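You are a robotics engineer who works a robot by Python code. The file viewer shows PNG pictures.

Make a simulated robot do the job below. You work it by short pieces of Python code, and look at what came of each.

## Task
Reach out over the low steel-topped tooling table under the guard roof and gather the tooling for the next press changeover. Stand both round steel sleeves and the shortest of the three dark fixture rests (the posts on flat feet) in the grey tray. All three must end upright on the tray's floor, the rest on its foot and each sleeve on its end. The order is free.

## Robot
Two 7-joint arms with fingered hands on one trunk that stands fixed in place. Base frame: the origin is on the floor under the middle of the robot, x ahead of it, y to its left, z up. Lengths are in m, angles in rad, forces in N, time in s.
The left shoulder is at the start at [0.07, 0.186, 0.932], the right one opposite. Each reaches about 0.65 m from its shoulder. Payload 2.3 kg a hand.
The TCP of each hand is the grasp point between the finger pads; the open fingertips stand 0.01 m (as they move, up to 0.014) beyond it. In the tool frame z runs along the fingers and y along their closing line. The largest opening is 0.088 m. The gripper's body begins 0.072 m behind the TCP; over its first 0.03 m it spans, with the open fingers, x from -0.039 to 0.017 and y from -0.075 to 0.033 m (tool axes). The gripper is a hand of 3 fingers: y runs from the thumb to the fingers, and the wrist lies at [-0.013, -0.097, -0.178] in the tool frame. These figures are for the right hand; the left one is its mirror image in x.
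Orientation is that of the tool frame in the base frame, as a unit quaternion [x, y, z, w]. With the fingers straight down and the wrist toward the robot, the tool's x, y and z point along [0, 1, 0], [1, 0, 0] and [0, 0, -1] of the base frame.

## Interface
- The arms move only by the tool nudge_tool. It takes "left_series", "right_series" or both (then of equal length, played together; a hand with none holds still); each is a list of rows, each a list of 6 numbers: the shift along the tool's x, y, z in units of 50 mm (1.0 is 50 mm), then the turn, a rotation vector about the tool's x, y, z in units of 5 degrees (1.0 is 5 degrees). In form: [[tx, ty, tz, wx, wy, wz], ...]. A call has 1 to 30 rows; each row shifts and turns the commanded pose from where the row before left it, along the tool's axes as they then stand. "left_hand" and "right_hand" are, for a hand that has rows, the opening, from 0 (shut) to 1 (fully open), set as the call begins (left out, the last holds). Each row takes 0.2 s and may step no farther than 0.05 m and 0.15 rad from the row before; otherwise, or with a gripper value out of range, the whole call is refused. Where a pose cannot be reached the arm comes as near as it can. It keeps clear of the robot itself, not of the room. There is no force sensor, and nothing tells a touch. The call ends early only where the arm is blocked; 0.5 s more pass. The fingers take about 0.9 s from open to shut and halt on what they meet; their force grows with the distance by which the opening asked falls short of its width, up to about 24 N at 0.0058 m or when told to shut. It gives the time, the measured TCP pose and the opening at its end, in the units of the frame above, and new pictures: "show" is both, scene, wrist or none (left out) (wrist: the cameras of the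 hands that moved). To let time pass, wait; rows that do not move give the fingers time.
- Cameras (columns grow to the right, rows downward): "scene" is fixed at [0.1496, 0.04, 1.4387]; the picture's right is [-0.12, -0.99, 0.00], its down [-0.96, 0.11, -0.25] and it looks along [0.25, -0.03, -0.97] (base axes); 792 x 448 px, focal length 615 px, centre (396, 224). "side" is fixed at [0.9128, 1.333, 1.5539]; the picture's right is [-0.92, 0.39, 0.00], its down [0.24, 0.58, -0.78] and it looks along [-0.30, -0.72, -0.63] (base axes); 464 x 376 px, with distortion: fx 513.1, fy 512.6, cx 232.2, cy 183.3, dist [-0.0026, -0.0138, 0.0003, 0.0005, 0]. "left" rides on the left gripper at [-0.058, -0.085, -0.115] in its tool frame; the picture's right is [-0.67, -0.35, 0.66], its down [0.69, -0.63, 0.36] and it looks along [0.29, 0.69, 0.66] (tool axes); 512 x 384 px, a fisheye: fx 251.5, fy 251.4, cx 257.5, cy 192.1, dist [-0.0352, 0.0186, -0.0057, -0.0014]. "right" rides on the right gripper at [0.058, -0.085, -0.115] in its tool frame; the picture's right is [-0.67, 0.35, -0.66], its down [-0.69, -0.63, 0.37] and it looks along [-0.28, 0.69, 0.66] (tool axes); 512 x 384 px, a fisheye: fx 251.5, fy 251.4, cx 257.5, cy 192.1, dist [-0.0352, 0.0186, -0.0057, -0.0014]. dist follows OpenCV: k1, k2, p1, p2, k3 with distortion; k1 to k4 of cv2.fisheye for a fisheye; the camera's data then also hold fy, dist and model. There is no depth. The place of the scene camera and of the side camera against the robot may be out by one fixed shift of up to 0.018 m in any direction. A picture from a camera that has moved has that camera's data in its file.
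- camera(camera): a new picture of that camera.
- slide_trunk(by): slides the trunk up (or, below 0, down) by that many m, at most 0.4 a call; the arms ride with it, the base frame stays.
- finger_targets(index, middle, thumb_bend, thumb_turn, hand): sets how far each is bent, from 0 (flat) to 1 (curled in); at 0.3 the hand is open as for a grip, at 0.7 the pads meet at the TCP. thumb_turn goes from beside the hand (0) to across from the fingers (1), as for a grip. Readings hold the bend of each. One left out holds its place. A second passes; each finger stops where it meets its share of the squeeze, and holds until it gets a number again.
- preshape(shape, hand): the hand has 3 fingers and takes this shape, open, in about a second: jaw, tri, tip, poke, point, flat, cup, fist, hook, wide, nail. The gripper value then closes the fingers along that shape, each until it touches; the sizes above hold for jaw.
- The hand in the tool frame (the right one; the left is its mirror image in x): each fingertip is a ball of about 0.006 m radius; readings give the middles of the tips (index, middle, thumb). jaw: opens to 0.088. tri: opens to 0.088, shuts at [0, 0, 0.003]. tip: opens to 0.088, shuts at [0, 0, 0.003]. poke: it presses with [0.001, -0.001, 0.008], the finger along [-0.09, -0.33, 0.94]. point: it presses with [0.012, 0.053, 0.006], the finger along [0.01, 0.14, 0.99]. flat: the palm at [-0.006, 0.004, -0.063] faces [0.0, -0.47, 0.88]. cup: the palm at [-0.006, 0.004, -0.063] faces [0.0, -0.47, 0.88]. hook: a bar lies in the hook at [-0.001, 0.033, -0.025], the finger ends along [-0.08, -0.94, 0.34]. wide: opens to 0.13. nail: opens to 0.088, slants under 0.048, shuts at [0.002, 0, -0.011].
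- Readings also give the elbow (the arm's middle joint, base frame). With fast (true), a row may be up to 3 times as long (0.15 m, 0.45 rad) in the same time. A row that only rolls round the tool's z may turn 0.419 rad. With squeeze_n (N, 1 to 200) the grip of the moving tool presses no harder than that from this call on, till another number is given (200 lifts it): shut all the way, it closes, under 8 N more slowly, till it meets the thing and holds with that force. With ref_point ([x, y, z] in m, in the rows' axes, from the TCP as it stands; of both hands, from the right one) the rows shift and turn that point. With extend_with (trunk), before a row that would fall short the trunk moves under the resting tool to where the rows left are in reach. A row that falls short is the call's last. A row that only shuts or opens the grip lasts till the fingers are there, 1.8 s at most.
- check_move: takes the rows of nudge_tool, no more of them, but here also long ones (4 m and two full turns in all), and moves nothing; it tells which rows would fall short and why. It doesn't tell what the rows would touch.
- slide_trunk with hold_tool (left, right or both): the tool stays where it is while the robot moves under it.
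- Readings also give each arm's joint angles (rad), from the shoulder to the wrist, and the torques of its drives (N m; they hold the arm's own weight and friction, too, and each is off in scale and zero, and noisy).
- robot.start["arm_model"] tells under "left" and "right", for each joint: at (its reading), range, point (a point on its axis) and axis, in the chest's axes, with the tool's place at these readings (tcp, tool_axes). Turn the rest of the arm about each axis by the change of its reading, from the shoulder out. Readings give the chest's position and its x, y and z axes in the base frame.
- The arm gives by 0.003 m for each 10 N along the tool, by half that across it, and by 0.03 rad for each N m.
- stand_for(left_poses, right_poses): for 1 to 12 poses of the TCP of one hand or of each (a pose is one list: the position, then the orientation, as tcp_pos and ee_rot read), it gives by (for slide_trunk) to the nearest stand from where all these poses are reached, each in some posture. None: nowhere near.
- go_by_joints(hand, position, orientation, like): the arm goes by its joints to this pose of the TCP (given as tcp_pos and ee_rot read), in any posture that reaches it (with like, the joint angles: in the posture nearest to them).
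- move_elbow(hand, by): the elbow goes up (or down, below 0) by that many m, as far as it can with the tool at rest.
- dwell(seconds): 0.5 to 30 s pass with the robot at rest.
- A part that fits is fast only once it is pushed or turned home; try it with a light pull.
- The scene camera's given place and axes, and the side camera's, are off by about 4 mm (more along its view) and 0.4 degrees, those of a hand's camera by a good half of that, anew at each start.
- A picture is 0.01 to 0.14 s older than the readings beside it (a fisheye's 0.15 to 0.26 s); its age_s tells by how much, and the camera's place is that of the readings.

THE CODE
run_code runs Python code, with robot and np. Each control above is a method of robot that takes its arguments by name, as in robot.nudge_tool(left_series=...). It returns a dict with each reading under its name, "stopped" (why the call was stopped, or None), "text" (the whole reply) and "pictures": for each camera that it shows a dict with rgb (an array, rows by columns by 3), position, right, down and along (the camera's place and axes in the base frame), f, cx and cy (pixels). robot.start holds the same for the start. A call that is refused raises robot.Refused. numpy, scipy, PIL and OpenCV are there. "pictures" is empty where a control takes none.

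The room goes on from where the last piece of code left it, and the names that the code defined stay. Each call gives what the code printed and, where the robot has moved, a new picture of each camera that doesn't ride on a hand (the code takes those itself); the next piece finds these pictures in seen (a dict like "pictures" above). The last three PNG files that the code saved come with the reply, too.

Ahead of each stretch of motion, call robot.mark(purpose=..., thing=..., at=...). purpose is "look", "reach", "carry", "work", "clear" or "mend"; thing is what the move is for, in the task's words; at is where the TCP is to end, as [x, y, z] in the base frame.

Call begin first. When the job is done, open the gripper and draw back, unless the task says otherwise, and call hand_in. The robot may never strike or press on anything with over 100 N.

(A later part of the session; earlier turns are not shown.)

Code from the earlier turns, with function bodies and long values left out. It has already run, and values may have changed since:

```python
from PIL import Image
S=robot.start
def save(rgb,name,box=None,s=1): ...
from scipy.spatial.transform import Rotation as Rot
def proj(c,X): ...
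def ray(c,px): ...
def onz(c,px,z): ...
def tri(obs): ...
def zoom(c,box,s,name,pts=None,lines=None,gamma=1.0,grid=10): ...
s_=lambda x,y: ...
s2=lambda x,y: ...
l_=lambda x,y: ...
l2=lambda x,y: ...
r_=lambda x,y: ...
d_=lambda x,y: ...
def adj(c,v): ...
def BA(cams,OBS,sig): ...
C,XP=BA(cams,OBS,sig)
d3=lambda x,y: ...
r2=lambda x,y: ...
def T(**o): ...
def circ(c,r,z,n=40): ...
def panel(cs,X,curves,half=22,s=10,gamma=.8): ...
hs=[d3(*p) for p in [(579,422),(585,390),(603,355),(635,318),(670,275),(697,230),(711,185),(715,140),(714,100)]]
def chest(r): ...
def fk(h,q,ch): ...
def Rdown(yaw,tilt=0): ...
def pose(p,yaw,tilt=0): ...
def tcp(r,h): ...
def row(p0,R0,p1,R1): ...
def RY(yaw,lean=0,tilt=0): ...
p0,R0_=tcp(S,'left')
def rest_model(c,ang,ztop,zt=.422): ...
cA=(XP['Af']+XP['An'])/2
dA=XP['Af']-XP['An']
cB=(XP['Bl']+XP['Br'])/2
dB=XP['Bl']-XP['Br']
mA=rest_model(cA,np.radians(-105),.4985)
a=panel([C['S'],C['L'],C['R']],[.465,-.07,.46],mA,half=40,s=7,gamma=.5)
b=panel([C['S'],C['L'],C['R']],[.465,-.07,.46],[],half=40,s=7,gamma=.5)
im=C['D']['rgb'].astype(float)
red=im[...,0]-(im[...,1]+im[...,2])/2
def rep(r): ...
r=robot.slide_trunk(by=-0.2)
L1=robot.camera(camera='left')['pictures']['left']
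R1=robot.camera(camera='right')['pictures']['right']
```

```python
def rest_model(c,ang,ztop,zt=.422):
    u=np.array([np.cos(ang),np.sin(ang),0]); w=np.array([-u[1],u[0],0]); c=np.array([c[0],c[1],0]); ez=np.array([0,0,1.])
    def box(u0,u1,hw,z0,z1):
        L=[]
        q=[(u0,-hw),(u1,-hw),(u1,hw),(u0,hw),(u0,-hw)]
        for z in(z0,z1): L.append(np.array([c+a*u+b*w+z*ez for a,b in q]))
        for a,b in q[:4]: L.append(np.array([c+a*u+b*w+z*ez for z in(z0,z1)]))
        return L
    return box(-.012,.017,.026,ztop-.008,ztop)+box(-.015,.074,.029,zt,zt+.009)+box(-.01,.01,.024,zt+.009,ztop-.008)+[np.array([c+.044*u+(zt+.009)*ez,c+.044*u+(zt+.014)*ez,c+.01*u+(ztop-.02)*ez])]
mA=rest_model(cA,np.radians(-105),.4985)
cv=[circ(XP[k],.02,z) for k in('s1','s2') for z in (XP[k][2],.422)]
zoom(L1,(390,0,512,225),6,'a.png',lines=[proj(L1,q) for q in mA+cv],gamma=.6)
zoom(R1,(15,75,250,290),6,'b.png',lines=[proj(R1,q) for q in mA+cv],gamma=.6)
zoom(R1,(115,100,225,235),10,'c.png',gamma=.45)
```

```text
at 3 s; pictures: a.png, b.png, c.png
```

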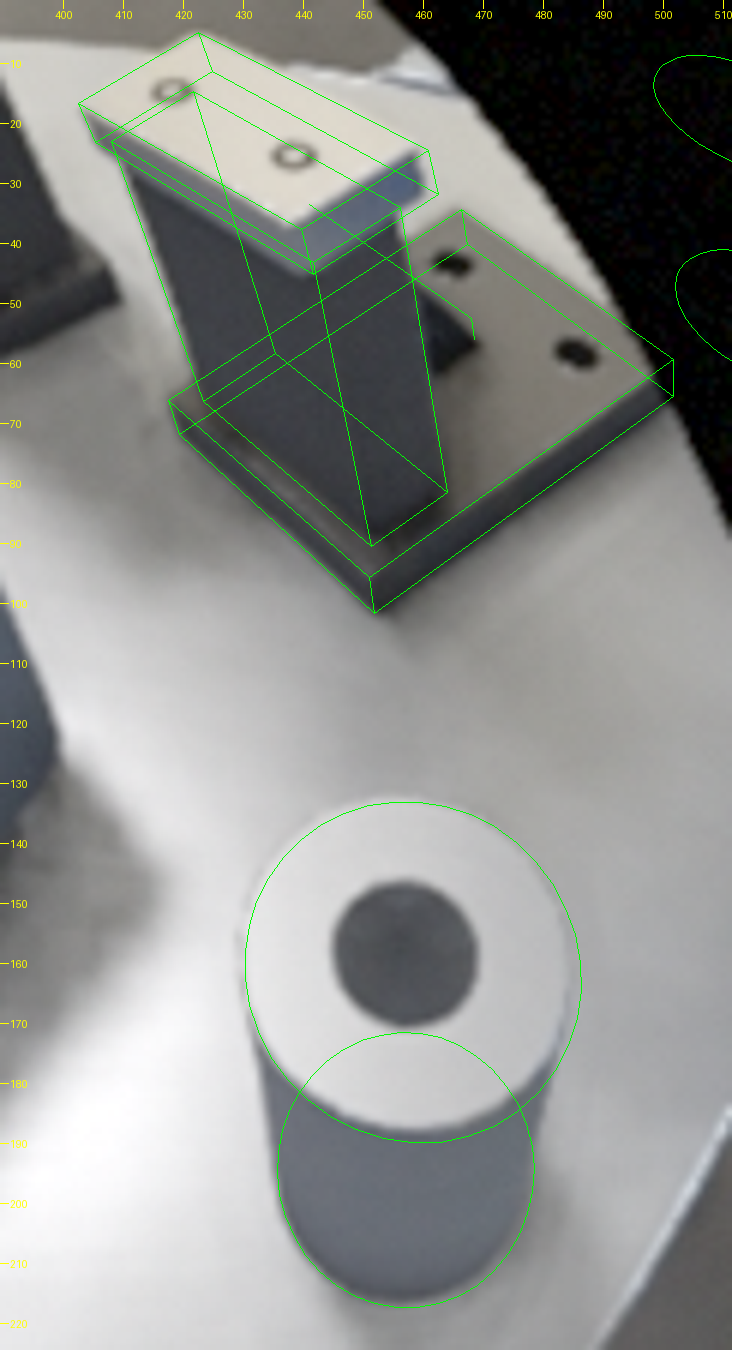

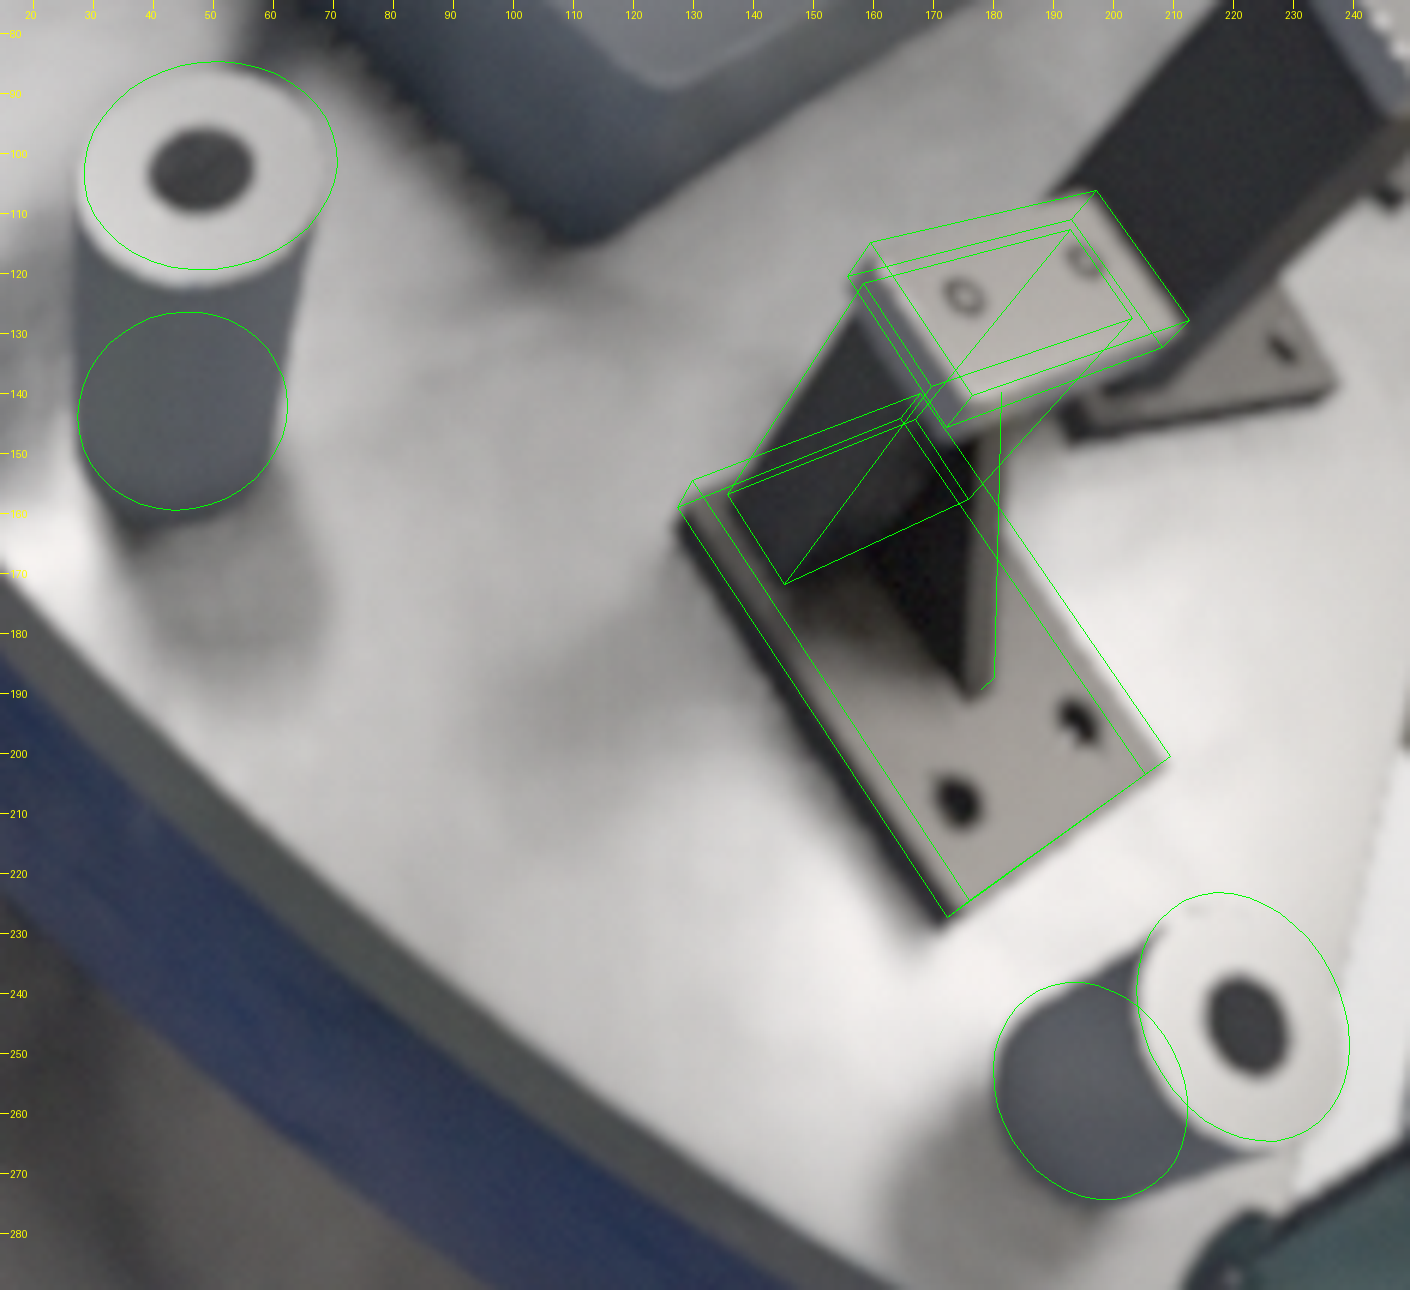

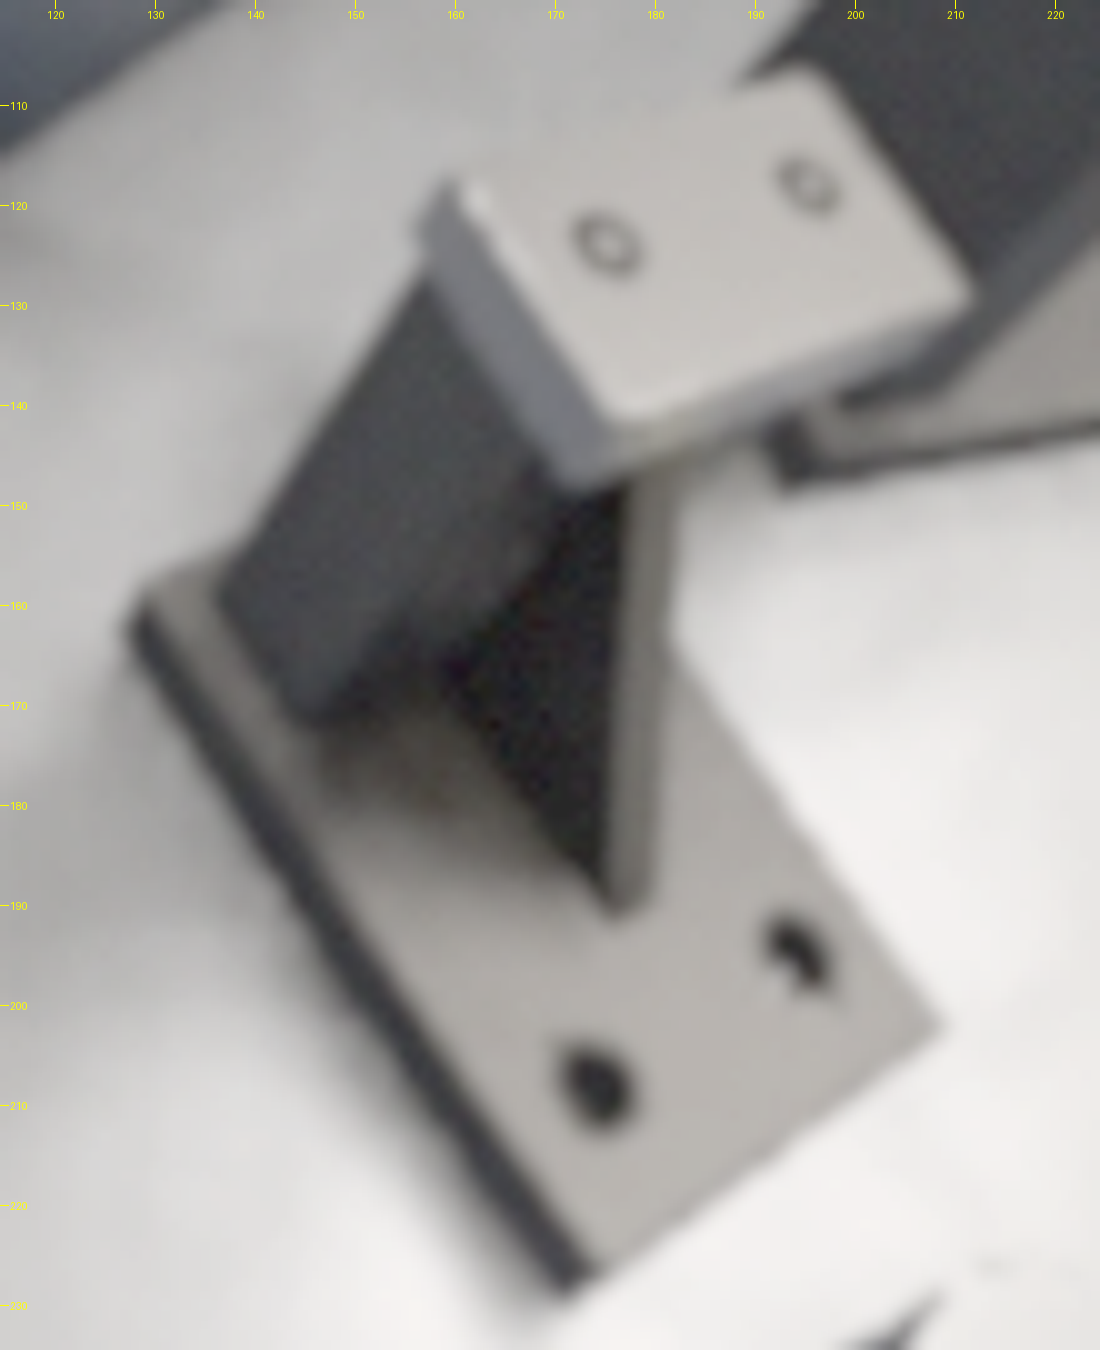

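```python
from scipy.interpolate import PchipInterpolator
def plan(wps,vmax=.028,wmax=.11,nmin=3):
    ps=np.array([w[0] for w in wps],float); Rs=[w[1] for w in wps]
    rv=np.array([Rot.from_matrix(R@Rs[0].T).as_rotvec() for R in Rs])
    d=[max(np.linalg.norm(ps[i+1]-ps[i])/vmax,Rot.from_matrix(Rs[i].T@Rs[i+1]).magnitude()/wmax,1e-3) for i in range(len(ps)-1)]
    s=np.r_[0,np.cumsum(d)]; f=PchipInterpolator(s,np.c_[ps,rv])
    n=max(nmin,int(np.ceil(s[-1]+2.5)))
    v=np.minimum(1,np.minimum((np.arange(n)+.7)/2.2,(np.arange(n)[::-1]+.5)/3.0)); u=np.r_[0,np.cumsum(v)]/v.sum()*s[-1]
    out=[(x[:3],Rot.from_rotvec(x[3:]).as_matrix()@Rs[0]) for x in f(u)]
    return [row(*out[i],*out[i+1]) for i in range(n)],out
def go(h,wps,hand=None,check=False,show='wrist',vmax=.028,wmax=.11,nmin=3,**kw):
    global r
    rows,out=plan([tcp(r,h)]+[(np.array(p,float),R) for p,R in wps],vmax,wmax,nmin)
    if check:
        print(len(rows),'rows; max step',np.abs(np.linalg.norm(np.array(rows)[:,:3],axis=1)).max()*.05,np.radians(5)*np.linalg.norm(np.array(rows)[:,3:],axis=1).max())
        print(np.array([o[0] for o in out]).round(3).tolist())
        print(robot.check_move(**{h+'_series':rows})['text']); return
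    a={h+'_series':rows,'show':show}
    if hand is not None: a[h+'_hand']=hand
    r=robot.nudge_tool(**a,**kw); rep(r); return r
def grip(h,val,n=1,**kw):
    global r
    r=robot.nudge_tool(**{h+'_series':[[0]*6]*n,h+'_hand':val,'show':'wrist'},**kw); rep(r); return r
s1=np.array([.385,.049]); Rs1=RY(-25)
W=[([.398,.095,.522],RY(-16)),([*s1,.505],Rs1),([*s1,.463],Rs1)]
go('left',W,check=True)
robot.mark(purpose='reach',thing='the left steel sleeve',at=[*s1,.463])
go('left',W,hand=.85,vmax=.024)
c=r['pictures']['left']; zoom(c,(0,0,512,384),3,'a.png',lines=[proj(c,q) for q in cv[:2]],gamma=.7,grid=0)
```

```text
9 rows; max step 0.03169114741256924 0.10274273383910572
[[0.42, 0.171, 0.516], [0.417, 0.163, 0.518], [0.412, 0.143, 0.521], [0.405, 0.118, 0.522], [0.398, 0.094, 0.522], [0.389, 0.064, 0.516], [0.385, 0.049, 0.503], [0.385, 0.049, 0.484], [0.385, 0.049, 0.469], [0.385, 0.049, 0.463]]
every row is in reach
left fingertips at the last pose, as now bent (base frame): [[0.426, 0.024, 0.46], [0.433, 0.037, 0.459], [0.338, 0.071, 0.461]]
t 6.0 stopped None chest [0.0247, -0.0003, 0.7332] [0.9994, 0.0, -0.0332]
left [0.3832 0.0507 0.462 ] y [ 0.908 -0.42   0.002] z [ 0.001 -0.002 -1.   ] w 0.0753 elbow [0.2545, 0.1282, 0.856] 
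   q [2.265, -0.234, 0.276, 2.203, 0.021, 0.634, -0.129] tq [3.52, 0.91, 0.42, -0.51, 0.0, 0.34, 0.05] 
   tips [[-0.0049, 0.0438, 0.0039], [0.009, 0.0437, 0.0027], [-0.0009, -0.044, 0.002]]
right [ 0.379  -0.1334  0.539 ] y [0.996 0.001 0.089] z [ 0.089  0.013 -0.996] w 0.0876 elbow [0.2023, -0.1728, 0.9195] 
   q [2.63, -0.037, 0.216, 2.524, 0.3, 0.679, -0.131] tq [4.79, -1.57, 0.13, -0.98, -0.22, 0.75, 0.17] 
   tips [[0.0053, 0.0491, 0.0016], [-0.0086, 0.05, 0.0036], [0.0, -0.05, 0.0016]]
at 6 s; pictures: scene, side, a.png
```

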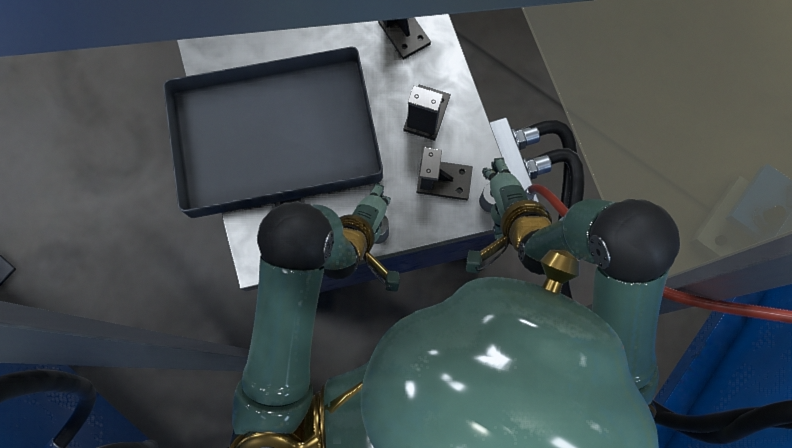

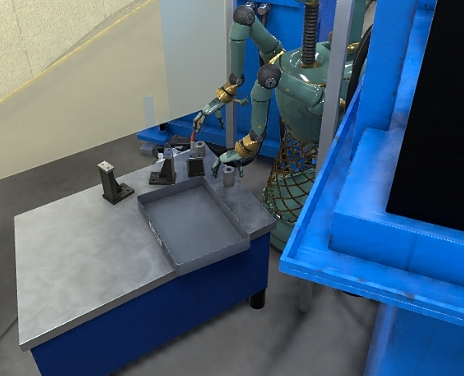

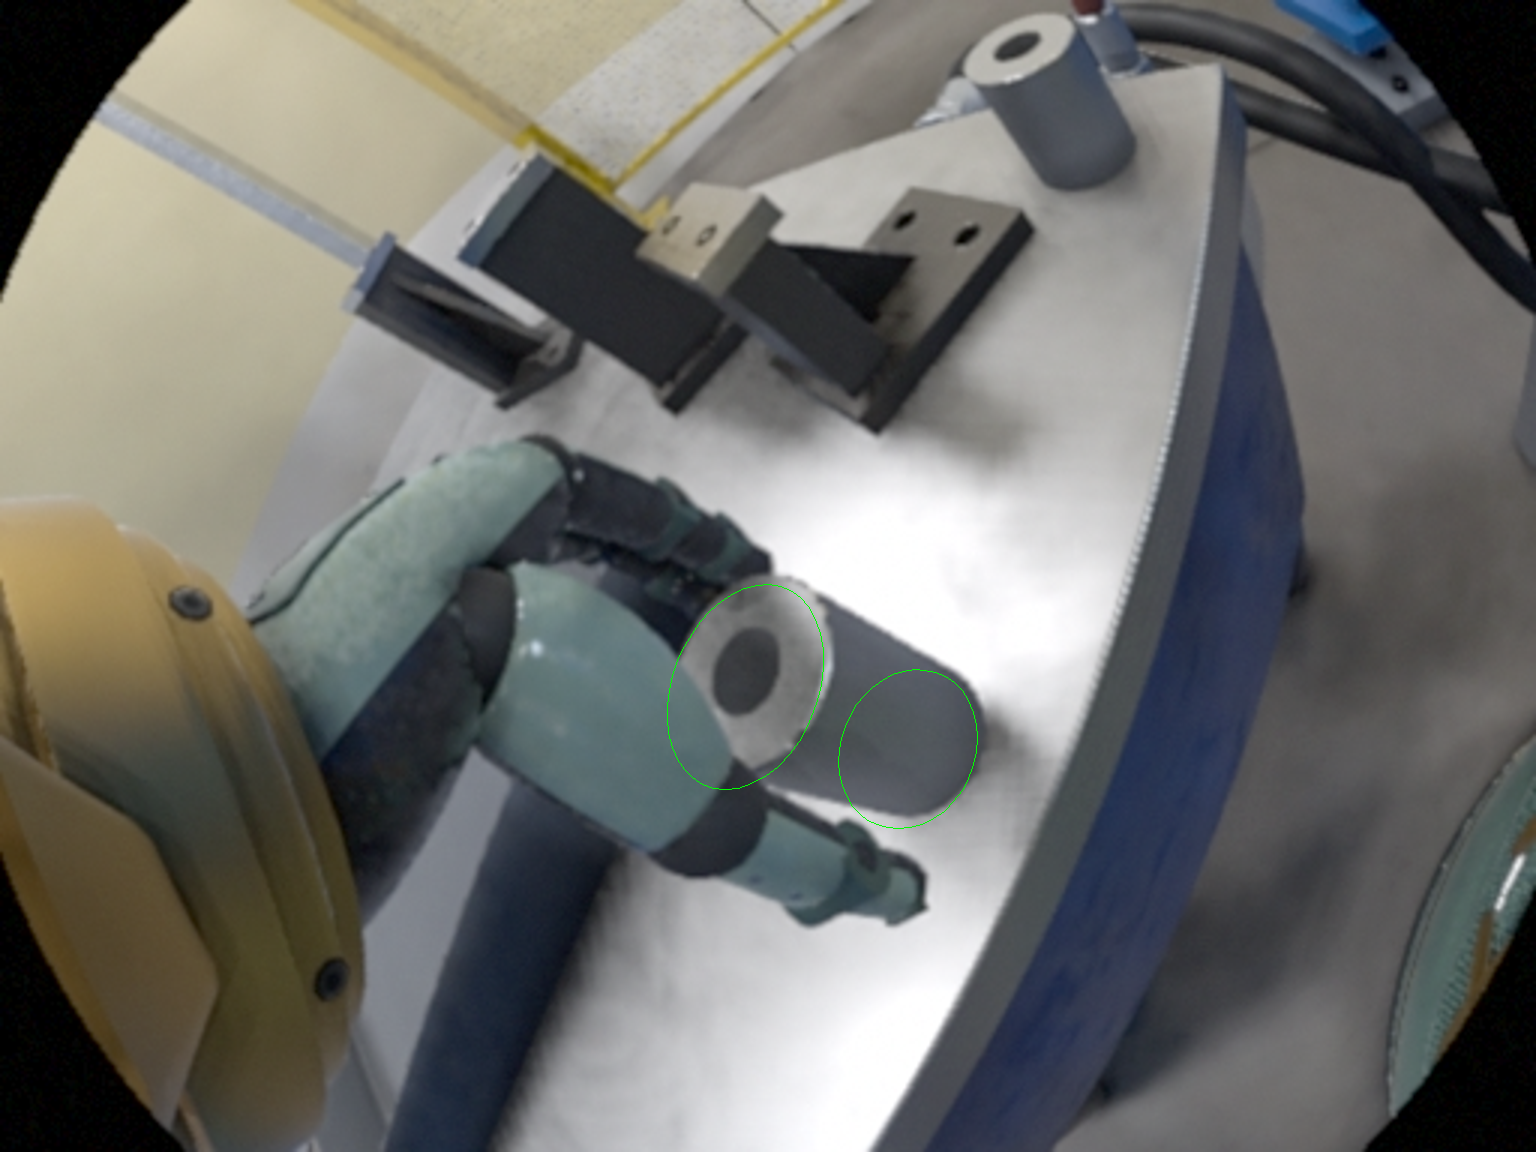

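```python
q=robot.camera(camera='left'); print(q['text']); L2=q['pictures']['left']; print(L2['position'],c['position'])
def hole(c,X,rad=14):
    p=proj(c,X)[0]; g=c['rgb'].astype(float).mean(2)
    x0,y0=int(p[0]),int(p[1]); yy,xx=np.mgrid[y0-rad-6:y0+rad+7,x0-rad-6:x0+rad+7]
    sub=g[yy,xx]; from scipy.ndimage import label
    ctr=g[y0-2:y0+3,x0-2:x0+3].mean(); th=(ctr+np.percentile(sub,80))/2
    lab,_=label(sub<th); m=lab==lab[rad+6,rad+6]
    return np.array([xx[m].mean(),yy[m].mean()]),m.sum()
o=[(cc,hole(cc,XP['s1'])[0]) for cc in (L1,L2,R1)]
print([x[1] for x in o]); print(tri(o)); X=onz(L2,o[1][1],.4804); print(X)
p,R=tcp(r,'left'); print('in tool',R.T@(X-p))
zoom(L2,(200,30,360,160),9,'a.png',lines=[proj(L2,q) for q in mA],gamma=.55)
zoom(L2,(200,30,360,160),9,'b.png',gamma=.55)
```

```text
taken
[0.2813 0.033  0.5751] [0.2813 0.033  0.5751]
[array([457.18541667, 158.66041667]), array([248.4893617 , 223.10638298]), array([ 48.25961538, 103.00961538])]
(array([0.38454911, 0.04768146, 0.47943509]), [array([2.1, 0.6]), array([-0.9,  3. ]), array([ 2.1, -0.4])])
[0.38403087 0.04587006 0.4804    ]
in tool [-0.00405524  0.00281198 -0.01839093]
at 6 s; pictures: a.png, b.png
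```

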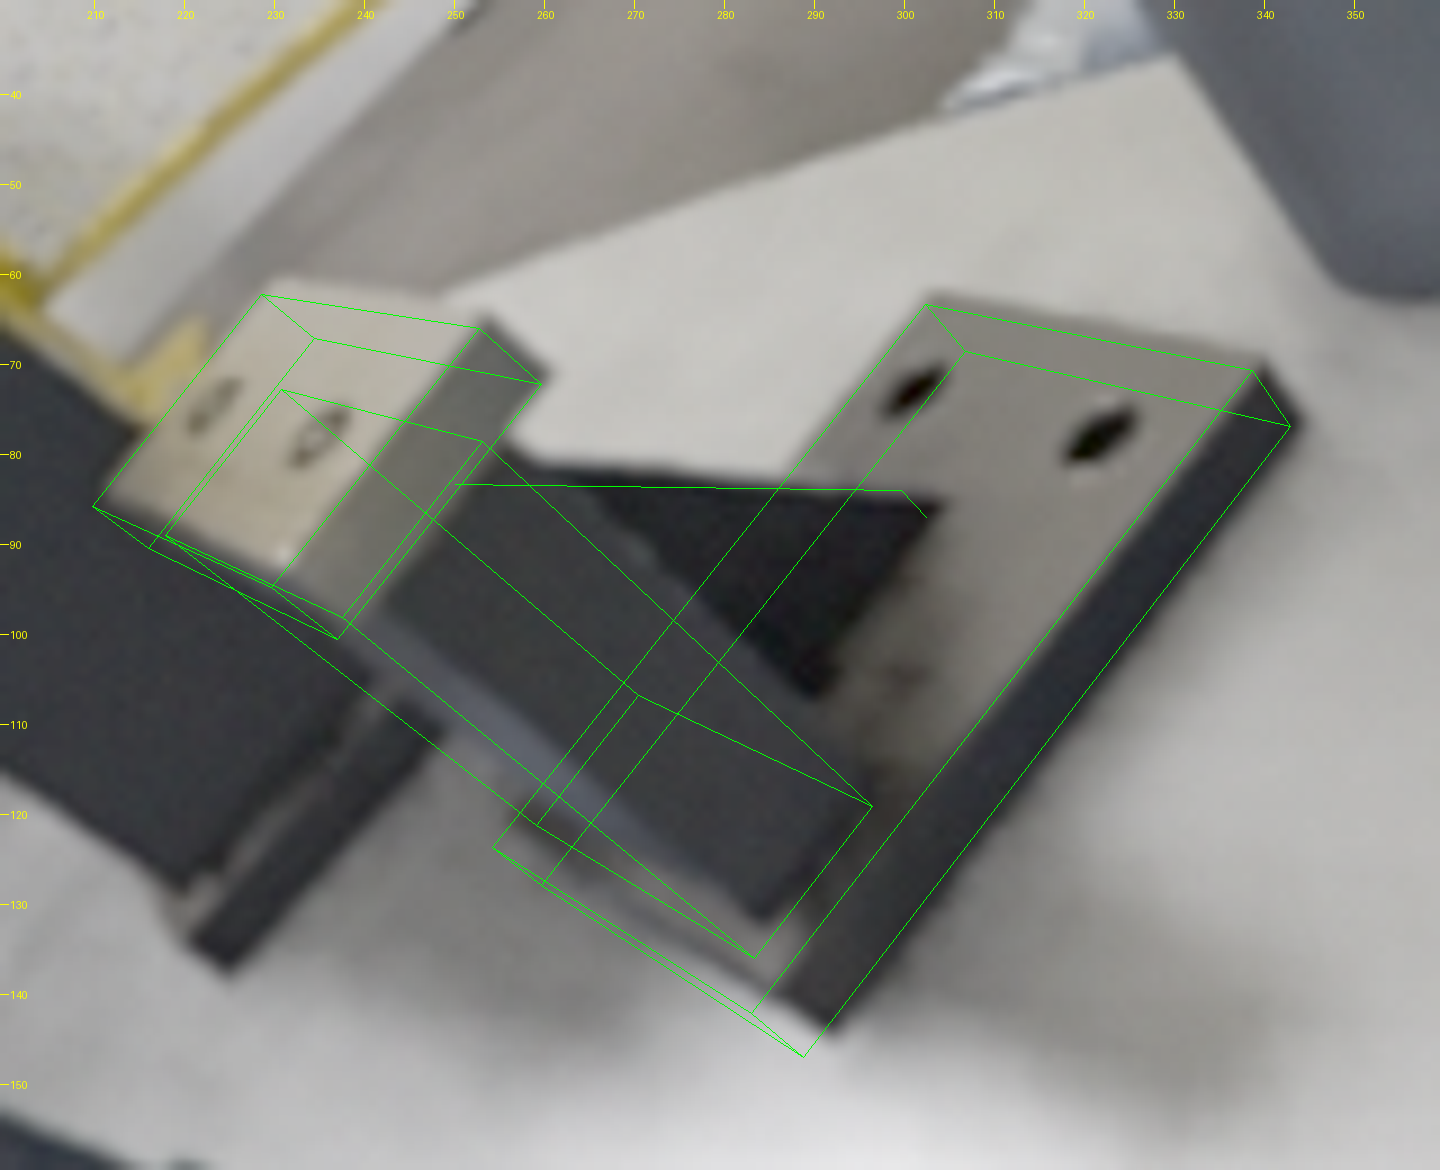

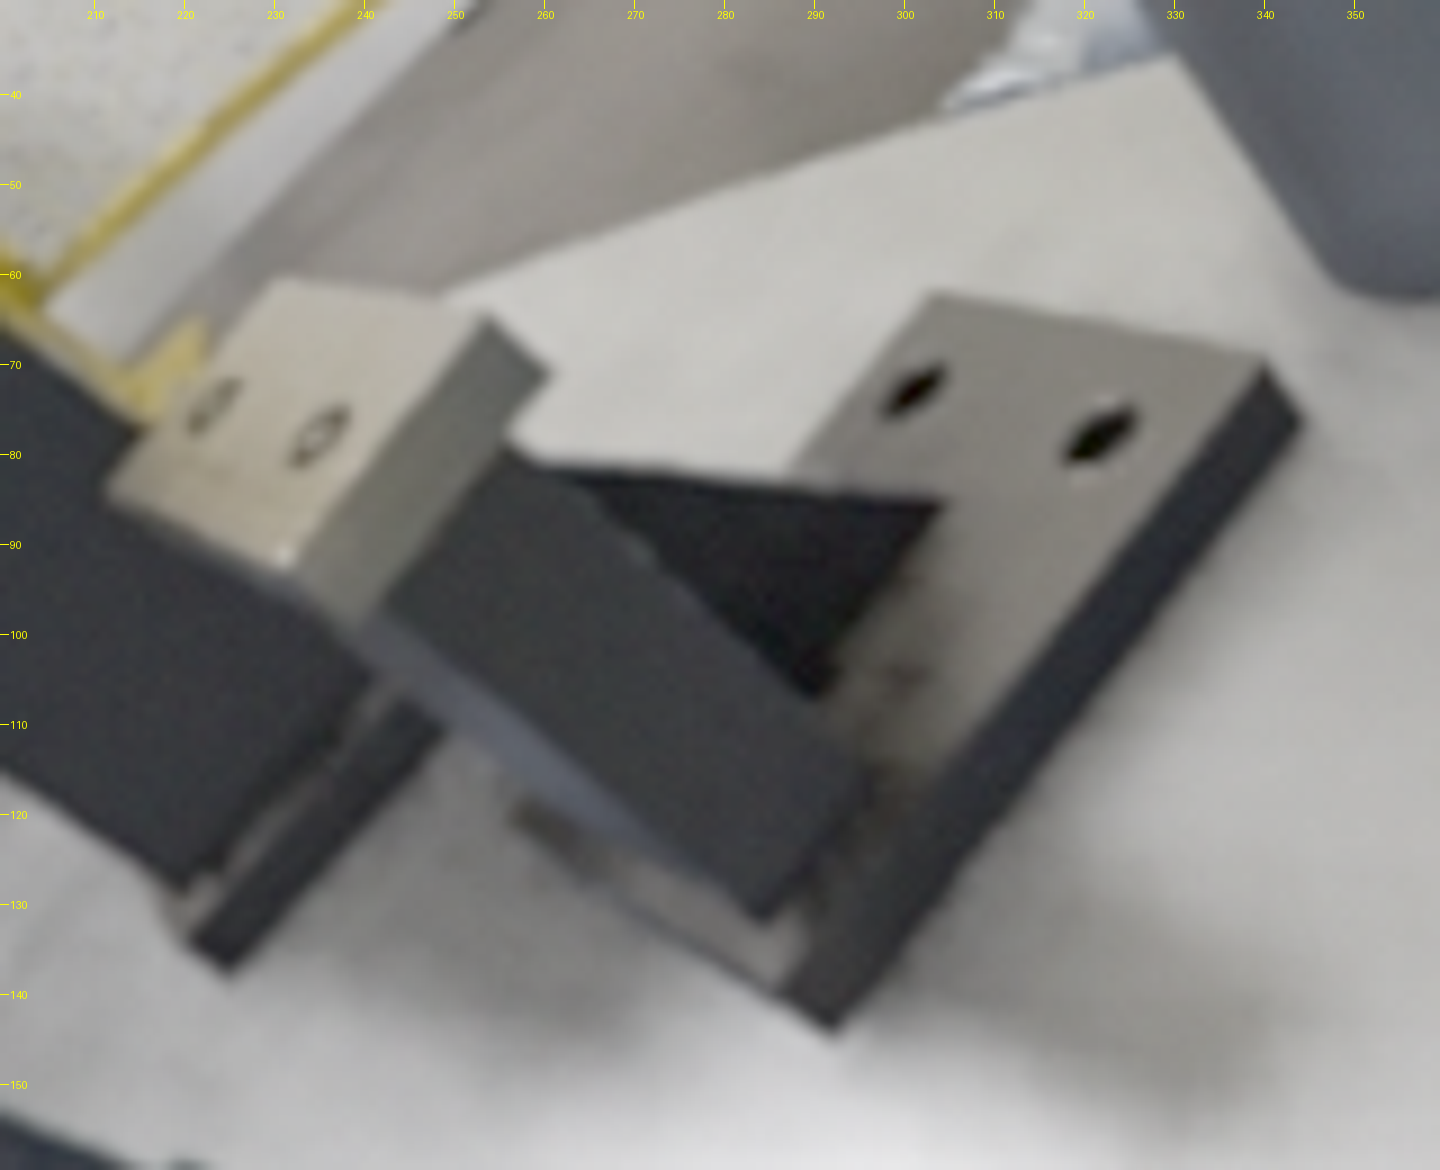

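```python
r=robot.nudge_tool(left_series=[[-.055,.04,0,0,0,0],[0]*6,[0]*6],left_hand=0,show='wrist'); rep(r)
c=robot.camera(camera='left')['pictures']['left']; L3=c; zoom(c,(100,80,400,340),4,'a.png',lines=[proj(c,q) for q in cv[:2]],gamma=.7,grid=20)
```

```text
t 7.1 stopped None chest [0.0247, -0.0003, 0.7332] [0.9994, 0.0, -0.0332]
left [0.3843 0.0465 0.4609] y [ 0.908 -0.42   0.002] z [ 0.001 -0.002 -1.   ] w 0.0509 elbow [0.2524, 0.1231, 0.8569] 
   q [2.269, -0.248, 0.283, 2.19, 0.033, 0.623, -0.126] tq [3.69, 1.69, 0.26, -0.66, -0.03, 0.3, 0.04] 
   tips [[-0.0046, 0.033, 0.0038], [0.0084, 0.0312, 0.0029], [0.0, -0.0302, 0.002]]
right [ 0.379  -0.1334  0.539 ] y [0.996 0.001 0.092] z [ 0.092  0.016 -0.996] w 0.0876 elbow [0.2023, -0.1728, 0.9195] 
   q [2.63, -0.037, 0.216, 2.524, 0.3, 0.679, -0.131] tq [4.98, -1.39, 0.22, -0.87, -0.17, 0.77, 0.14] 
   tips [[0.0053, 0.0491, 0.0016], [-0.0086, 0.05, 0.0036], [0.0, -0.05, 0.0016]]
at 8 s; pictures: scene, side, a.png
```

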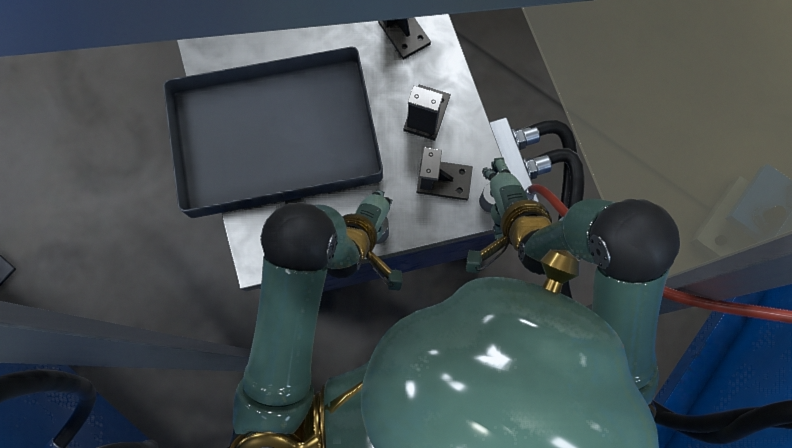

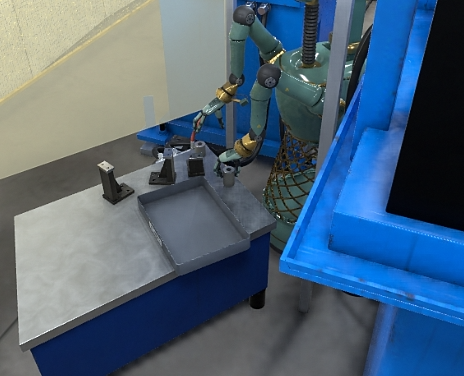

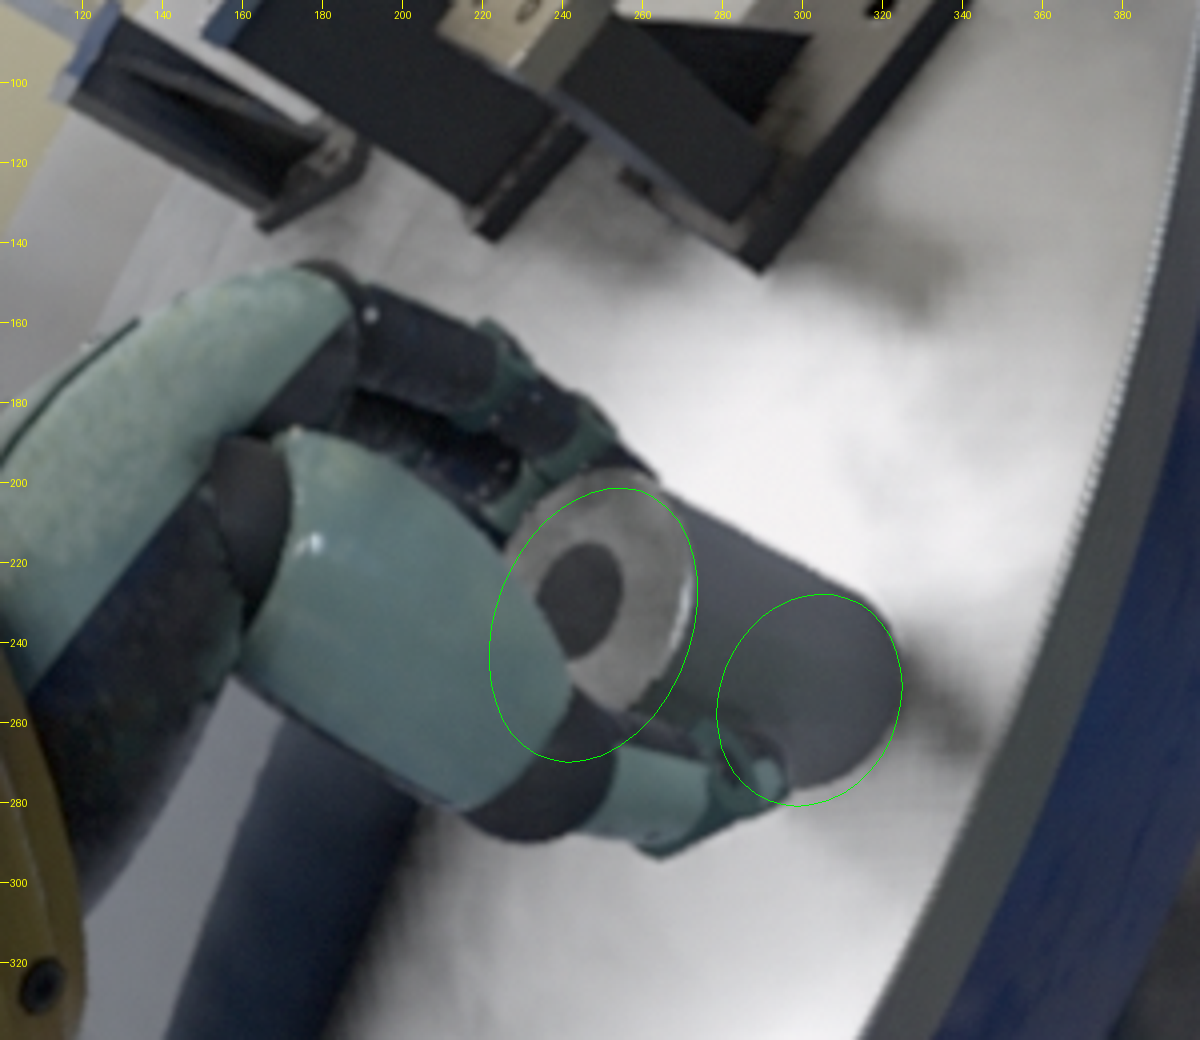

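```python
q=robot.check_move(left_series=[[0]*6]); print(q['text']); print([k for k in q])
q=robot.camera(camera='left'); print([k for k in q]); L3=q['pictures']['left']; print(L3['position'])
t1=np.array([.53,.265]); Rt1=RY(5)
W=[([.385,.048,.505],Rs1),([.405,.085,.533],RY(-20)),([.50,.23,.535],RY(2)),([*t1,.51],Rt1),([*t1,.475],Rt1)]
go('left',W,check=True)
```

```text
every row is in reach
left fingertips at the last pose, as now bent (base frame): [[0.402, 0.032, 0.459], [0.406, 0.046, 0.459], [0.357, 0.059, 0.46]]
['stopped', 'text', 'every row is in reach', 'left fingertips at the last pose, as now bent (base frame)', 'pictures']
['stopped', 'text', 'taken', 'pictures']
[0.2833 0.0289 0.5766]
16 rows; max step 0.02960681737913175 0.06643008601271573
[[0.384, 0.046, 0.461], [0.384, 0.047, 0.471], [0.385, 0.047, 0.492], [0.387, 0.051, 0.513], [0.398, 0.073, 0.53], [0.411, 0.095, 0.533], [0.424, 0.116, 0.534], [0.438, 0.139, 0.534], [0.452, 0.162, 0.535], [0.467, 0.185, 0.535], [0.483, 0.207, 0.535], [0.498, 0.227, 0.535], [0.516, 0.249, 0.529], [0.53, 0.265, 0.513], [0.53, 0.265, 0.495], [0.53, 0.265, 0.48], [0.53, 0.265, 0.475]]
every row is in reach
left fingertips at the last pose, as now bent (base frame): [[0.553, 0.261, 0.475], [0.55, 0.275, 0.475], [0.501, 0.262, 0.475]]
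at 8 s; pictures: scene, side
```

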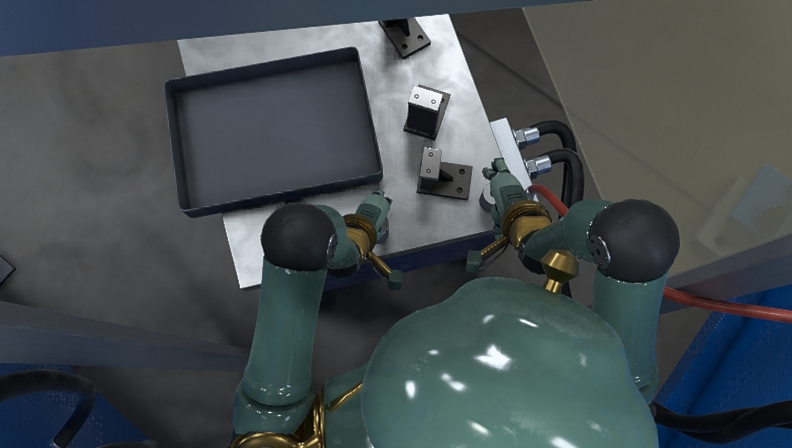

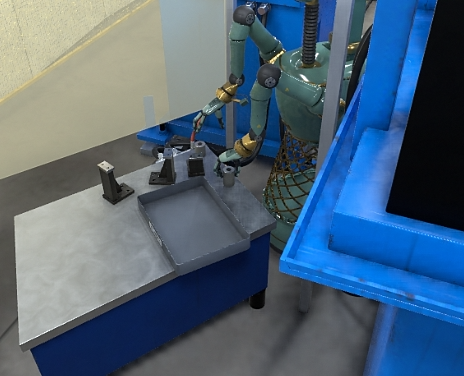

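```python
robot.mark(purpose='carry',thing='the left steel sleeve',at=[*t1,.464])
go('left',W)
c=robot.camera(camera='left')['pictures']['left']; L4=c
a=zoom(L3,(150,130,380,330),4,None,gamma=.7,grid=20); b=zoom(L4,(150,130,380,330),4,None,gamma=.7,grid=20)
Image.fromarray(np.hstack([np.array(a),np.array(b)])).save('a.png')
zoom(L4,(0,0,512,384),3,'b.png',gamma=.6,grid=20)
```

```text
t 12.0 stopped None chest [0.0254, 0.0015, 0.7334] [0.9994, 0.0, -0.0352]
left [0.5303 0.2649 0.4762] y [0.996 0.088 0.001] z [ 0.001  0.001 -1.   ] w 0.0266 elbow [0.2684, 0.2504, 0.8285] 
   q [2.117, 0.288, -0.019, 1.492, -0.059, 0.068, -0.159] tq [6.85, -1.67, 0.68, -2.99, 0.12, 0.58, 0.09] 
   tips [[-0.0059, 0.0193, 0.0042], [0.0087, 0.0163, 0.0032], [0.0002, -0.0254, 0.0034]]
right [ 0.3793 -0.1318  0.5399] y [ 0.996 -0.002  0.089] z [ 0.089  0.013 -0.996] w 0.0876 elbow [0.2023, -0.1728, 0.9195] 
   q [2.634, -0.033, 0.216, 2.529, 0.297, 0.684, -0.131] tq [4.66, -1.41, 0.0, -0.79, -0.23, 0.79, 0.17] 
   tips [[0.0053, 0.0491, 0.0016], [-0.0086, 0.05, 0.0036], [0.0, -0.05, 0.0016]]
at 12 s; pictures: scene, side, a.png, b.png
```

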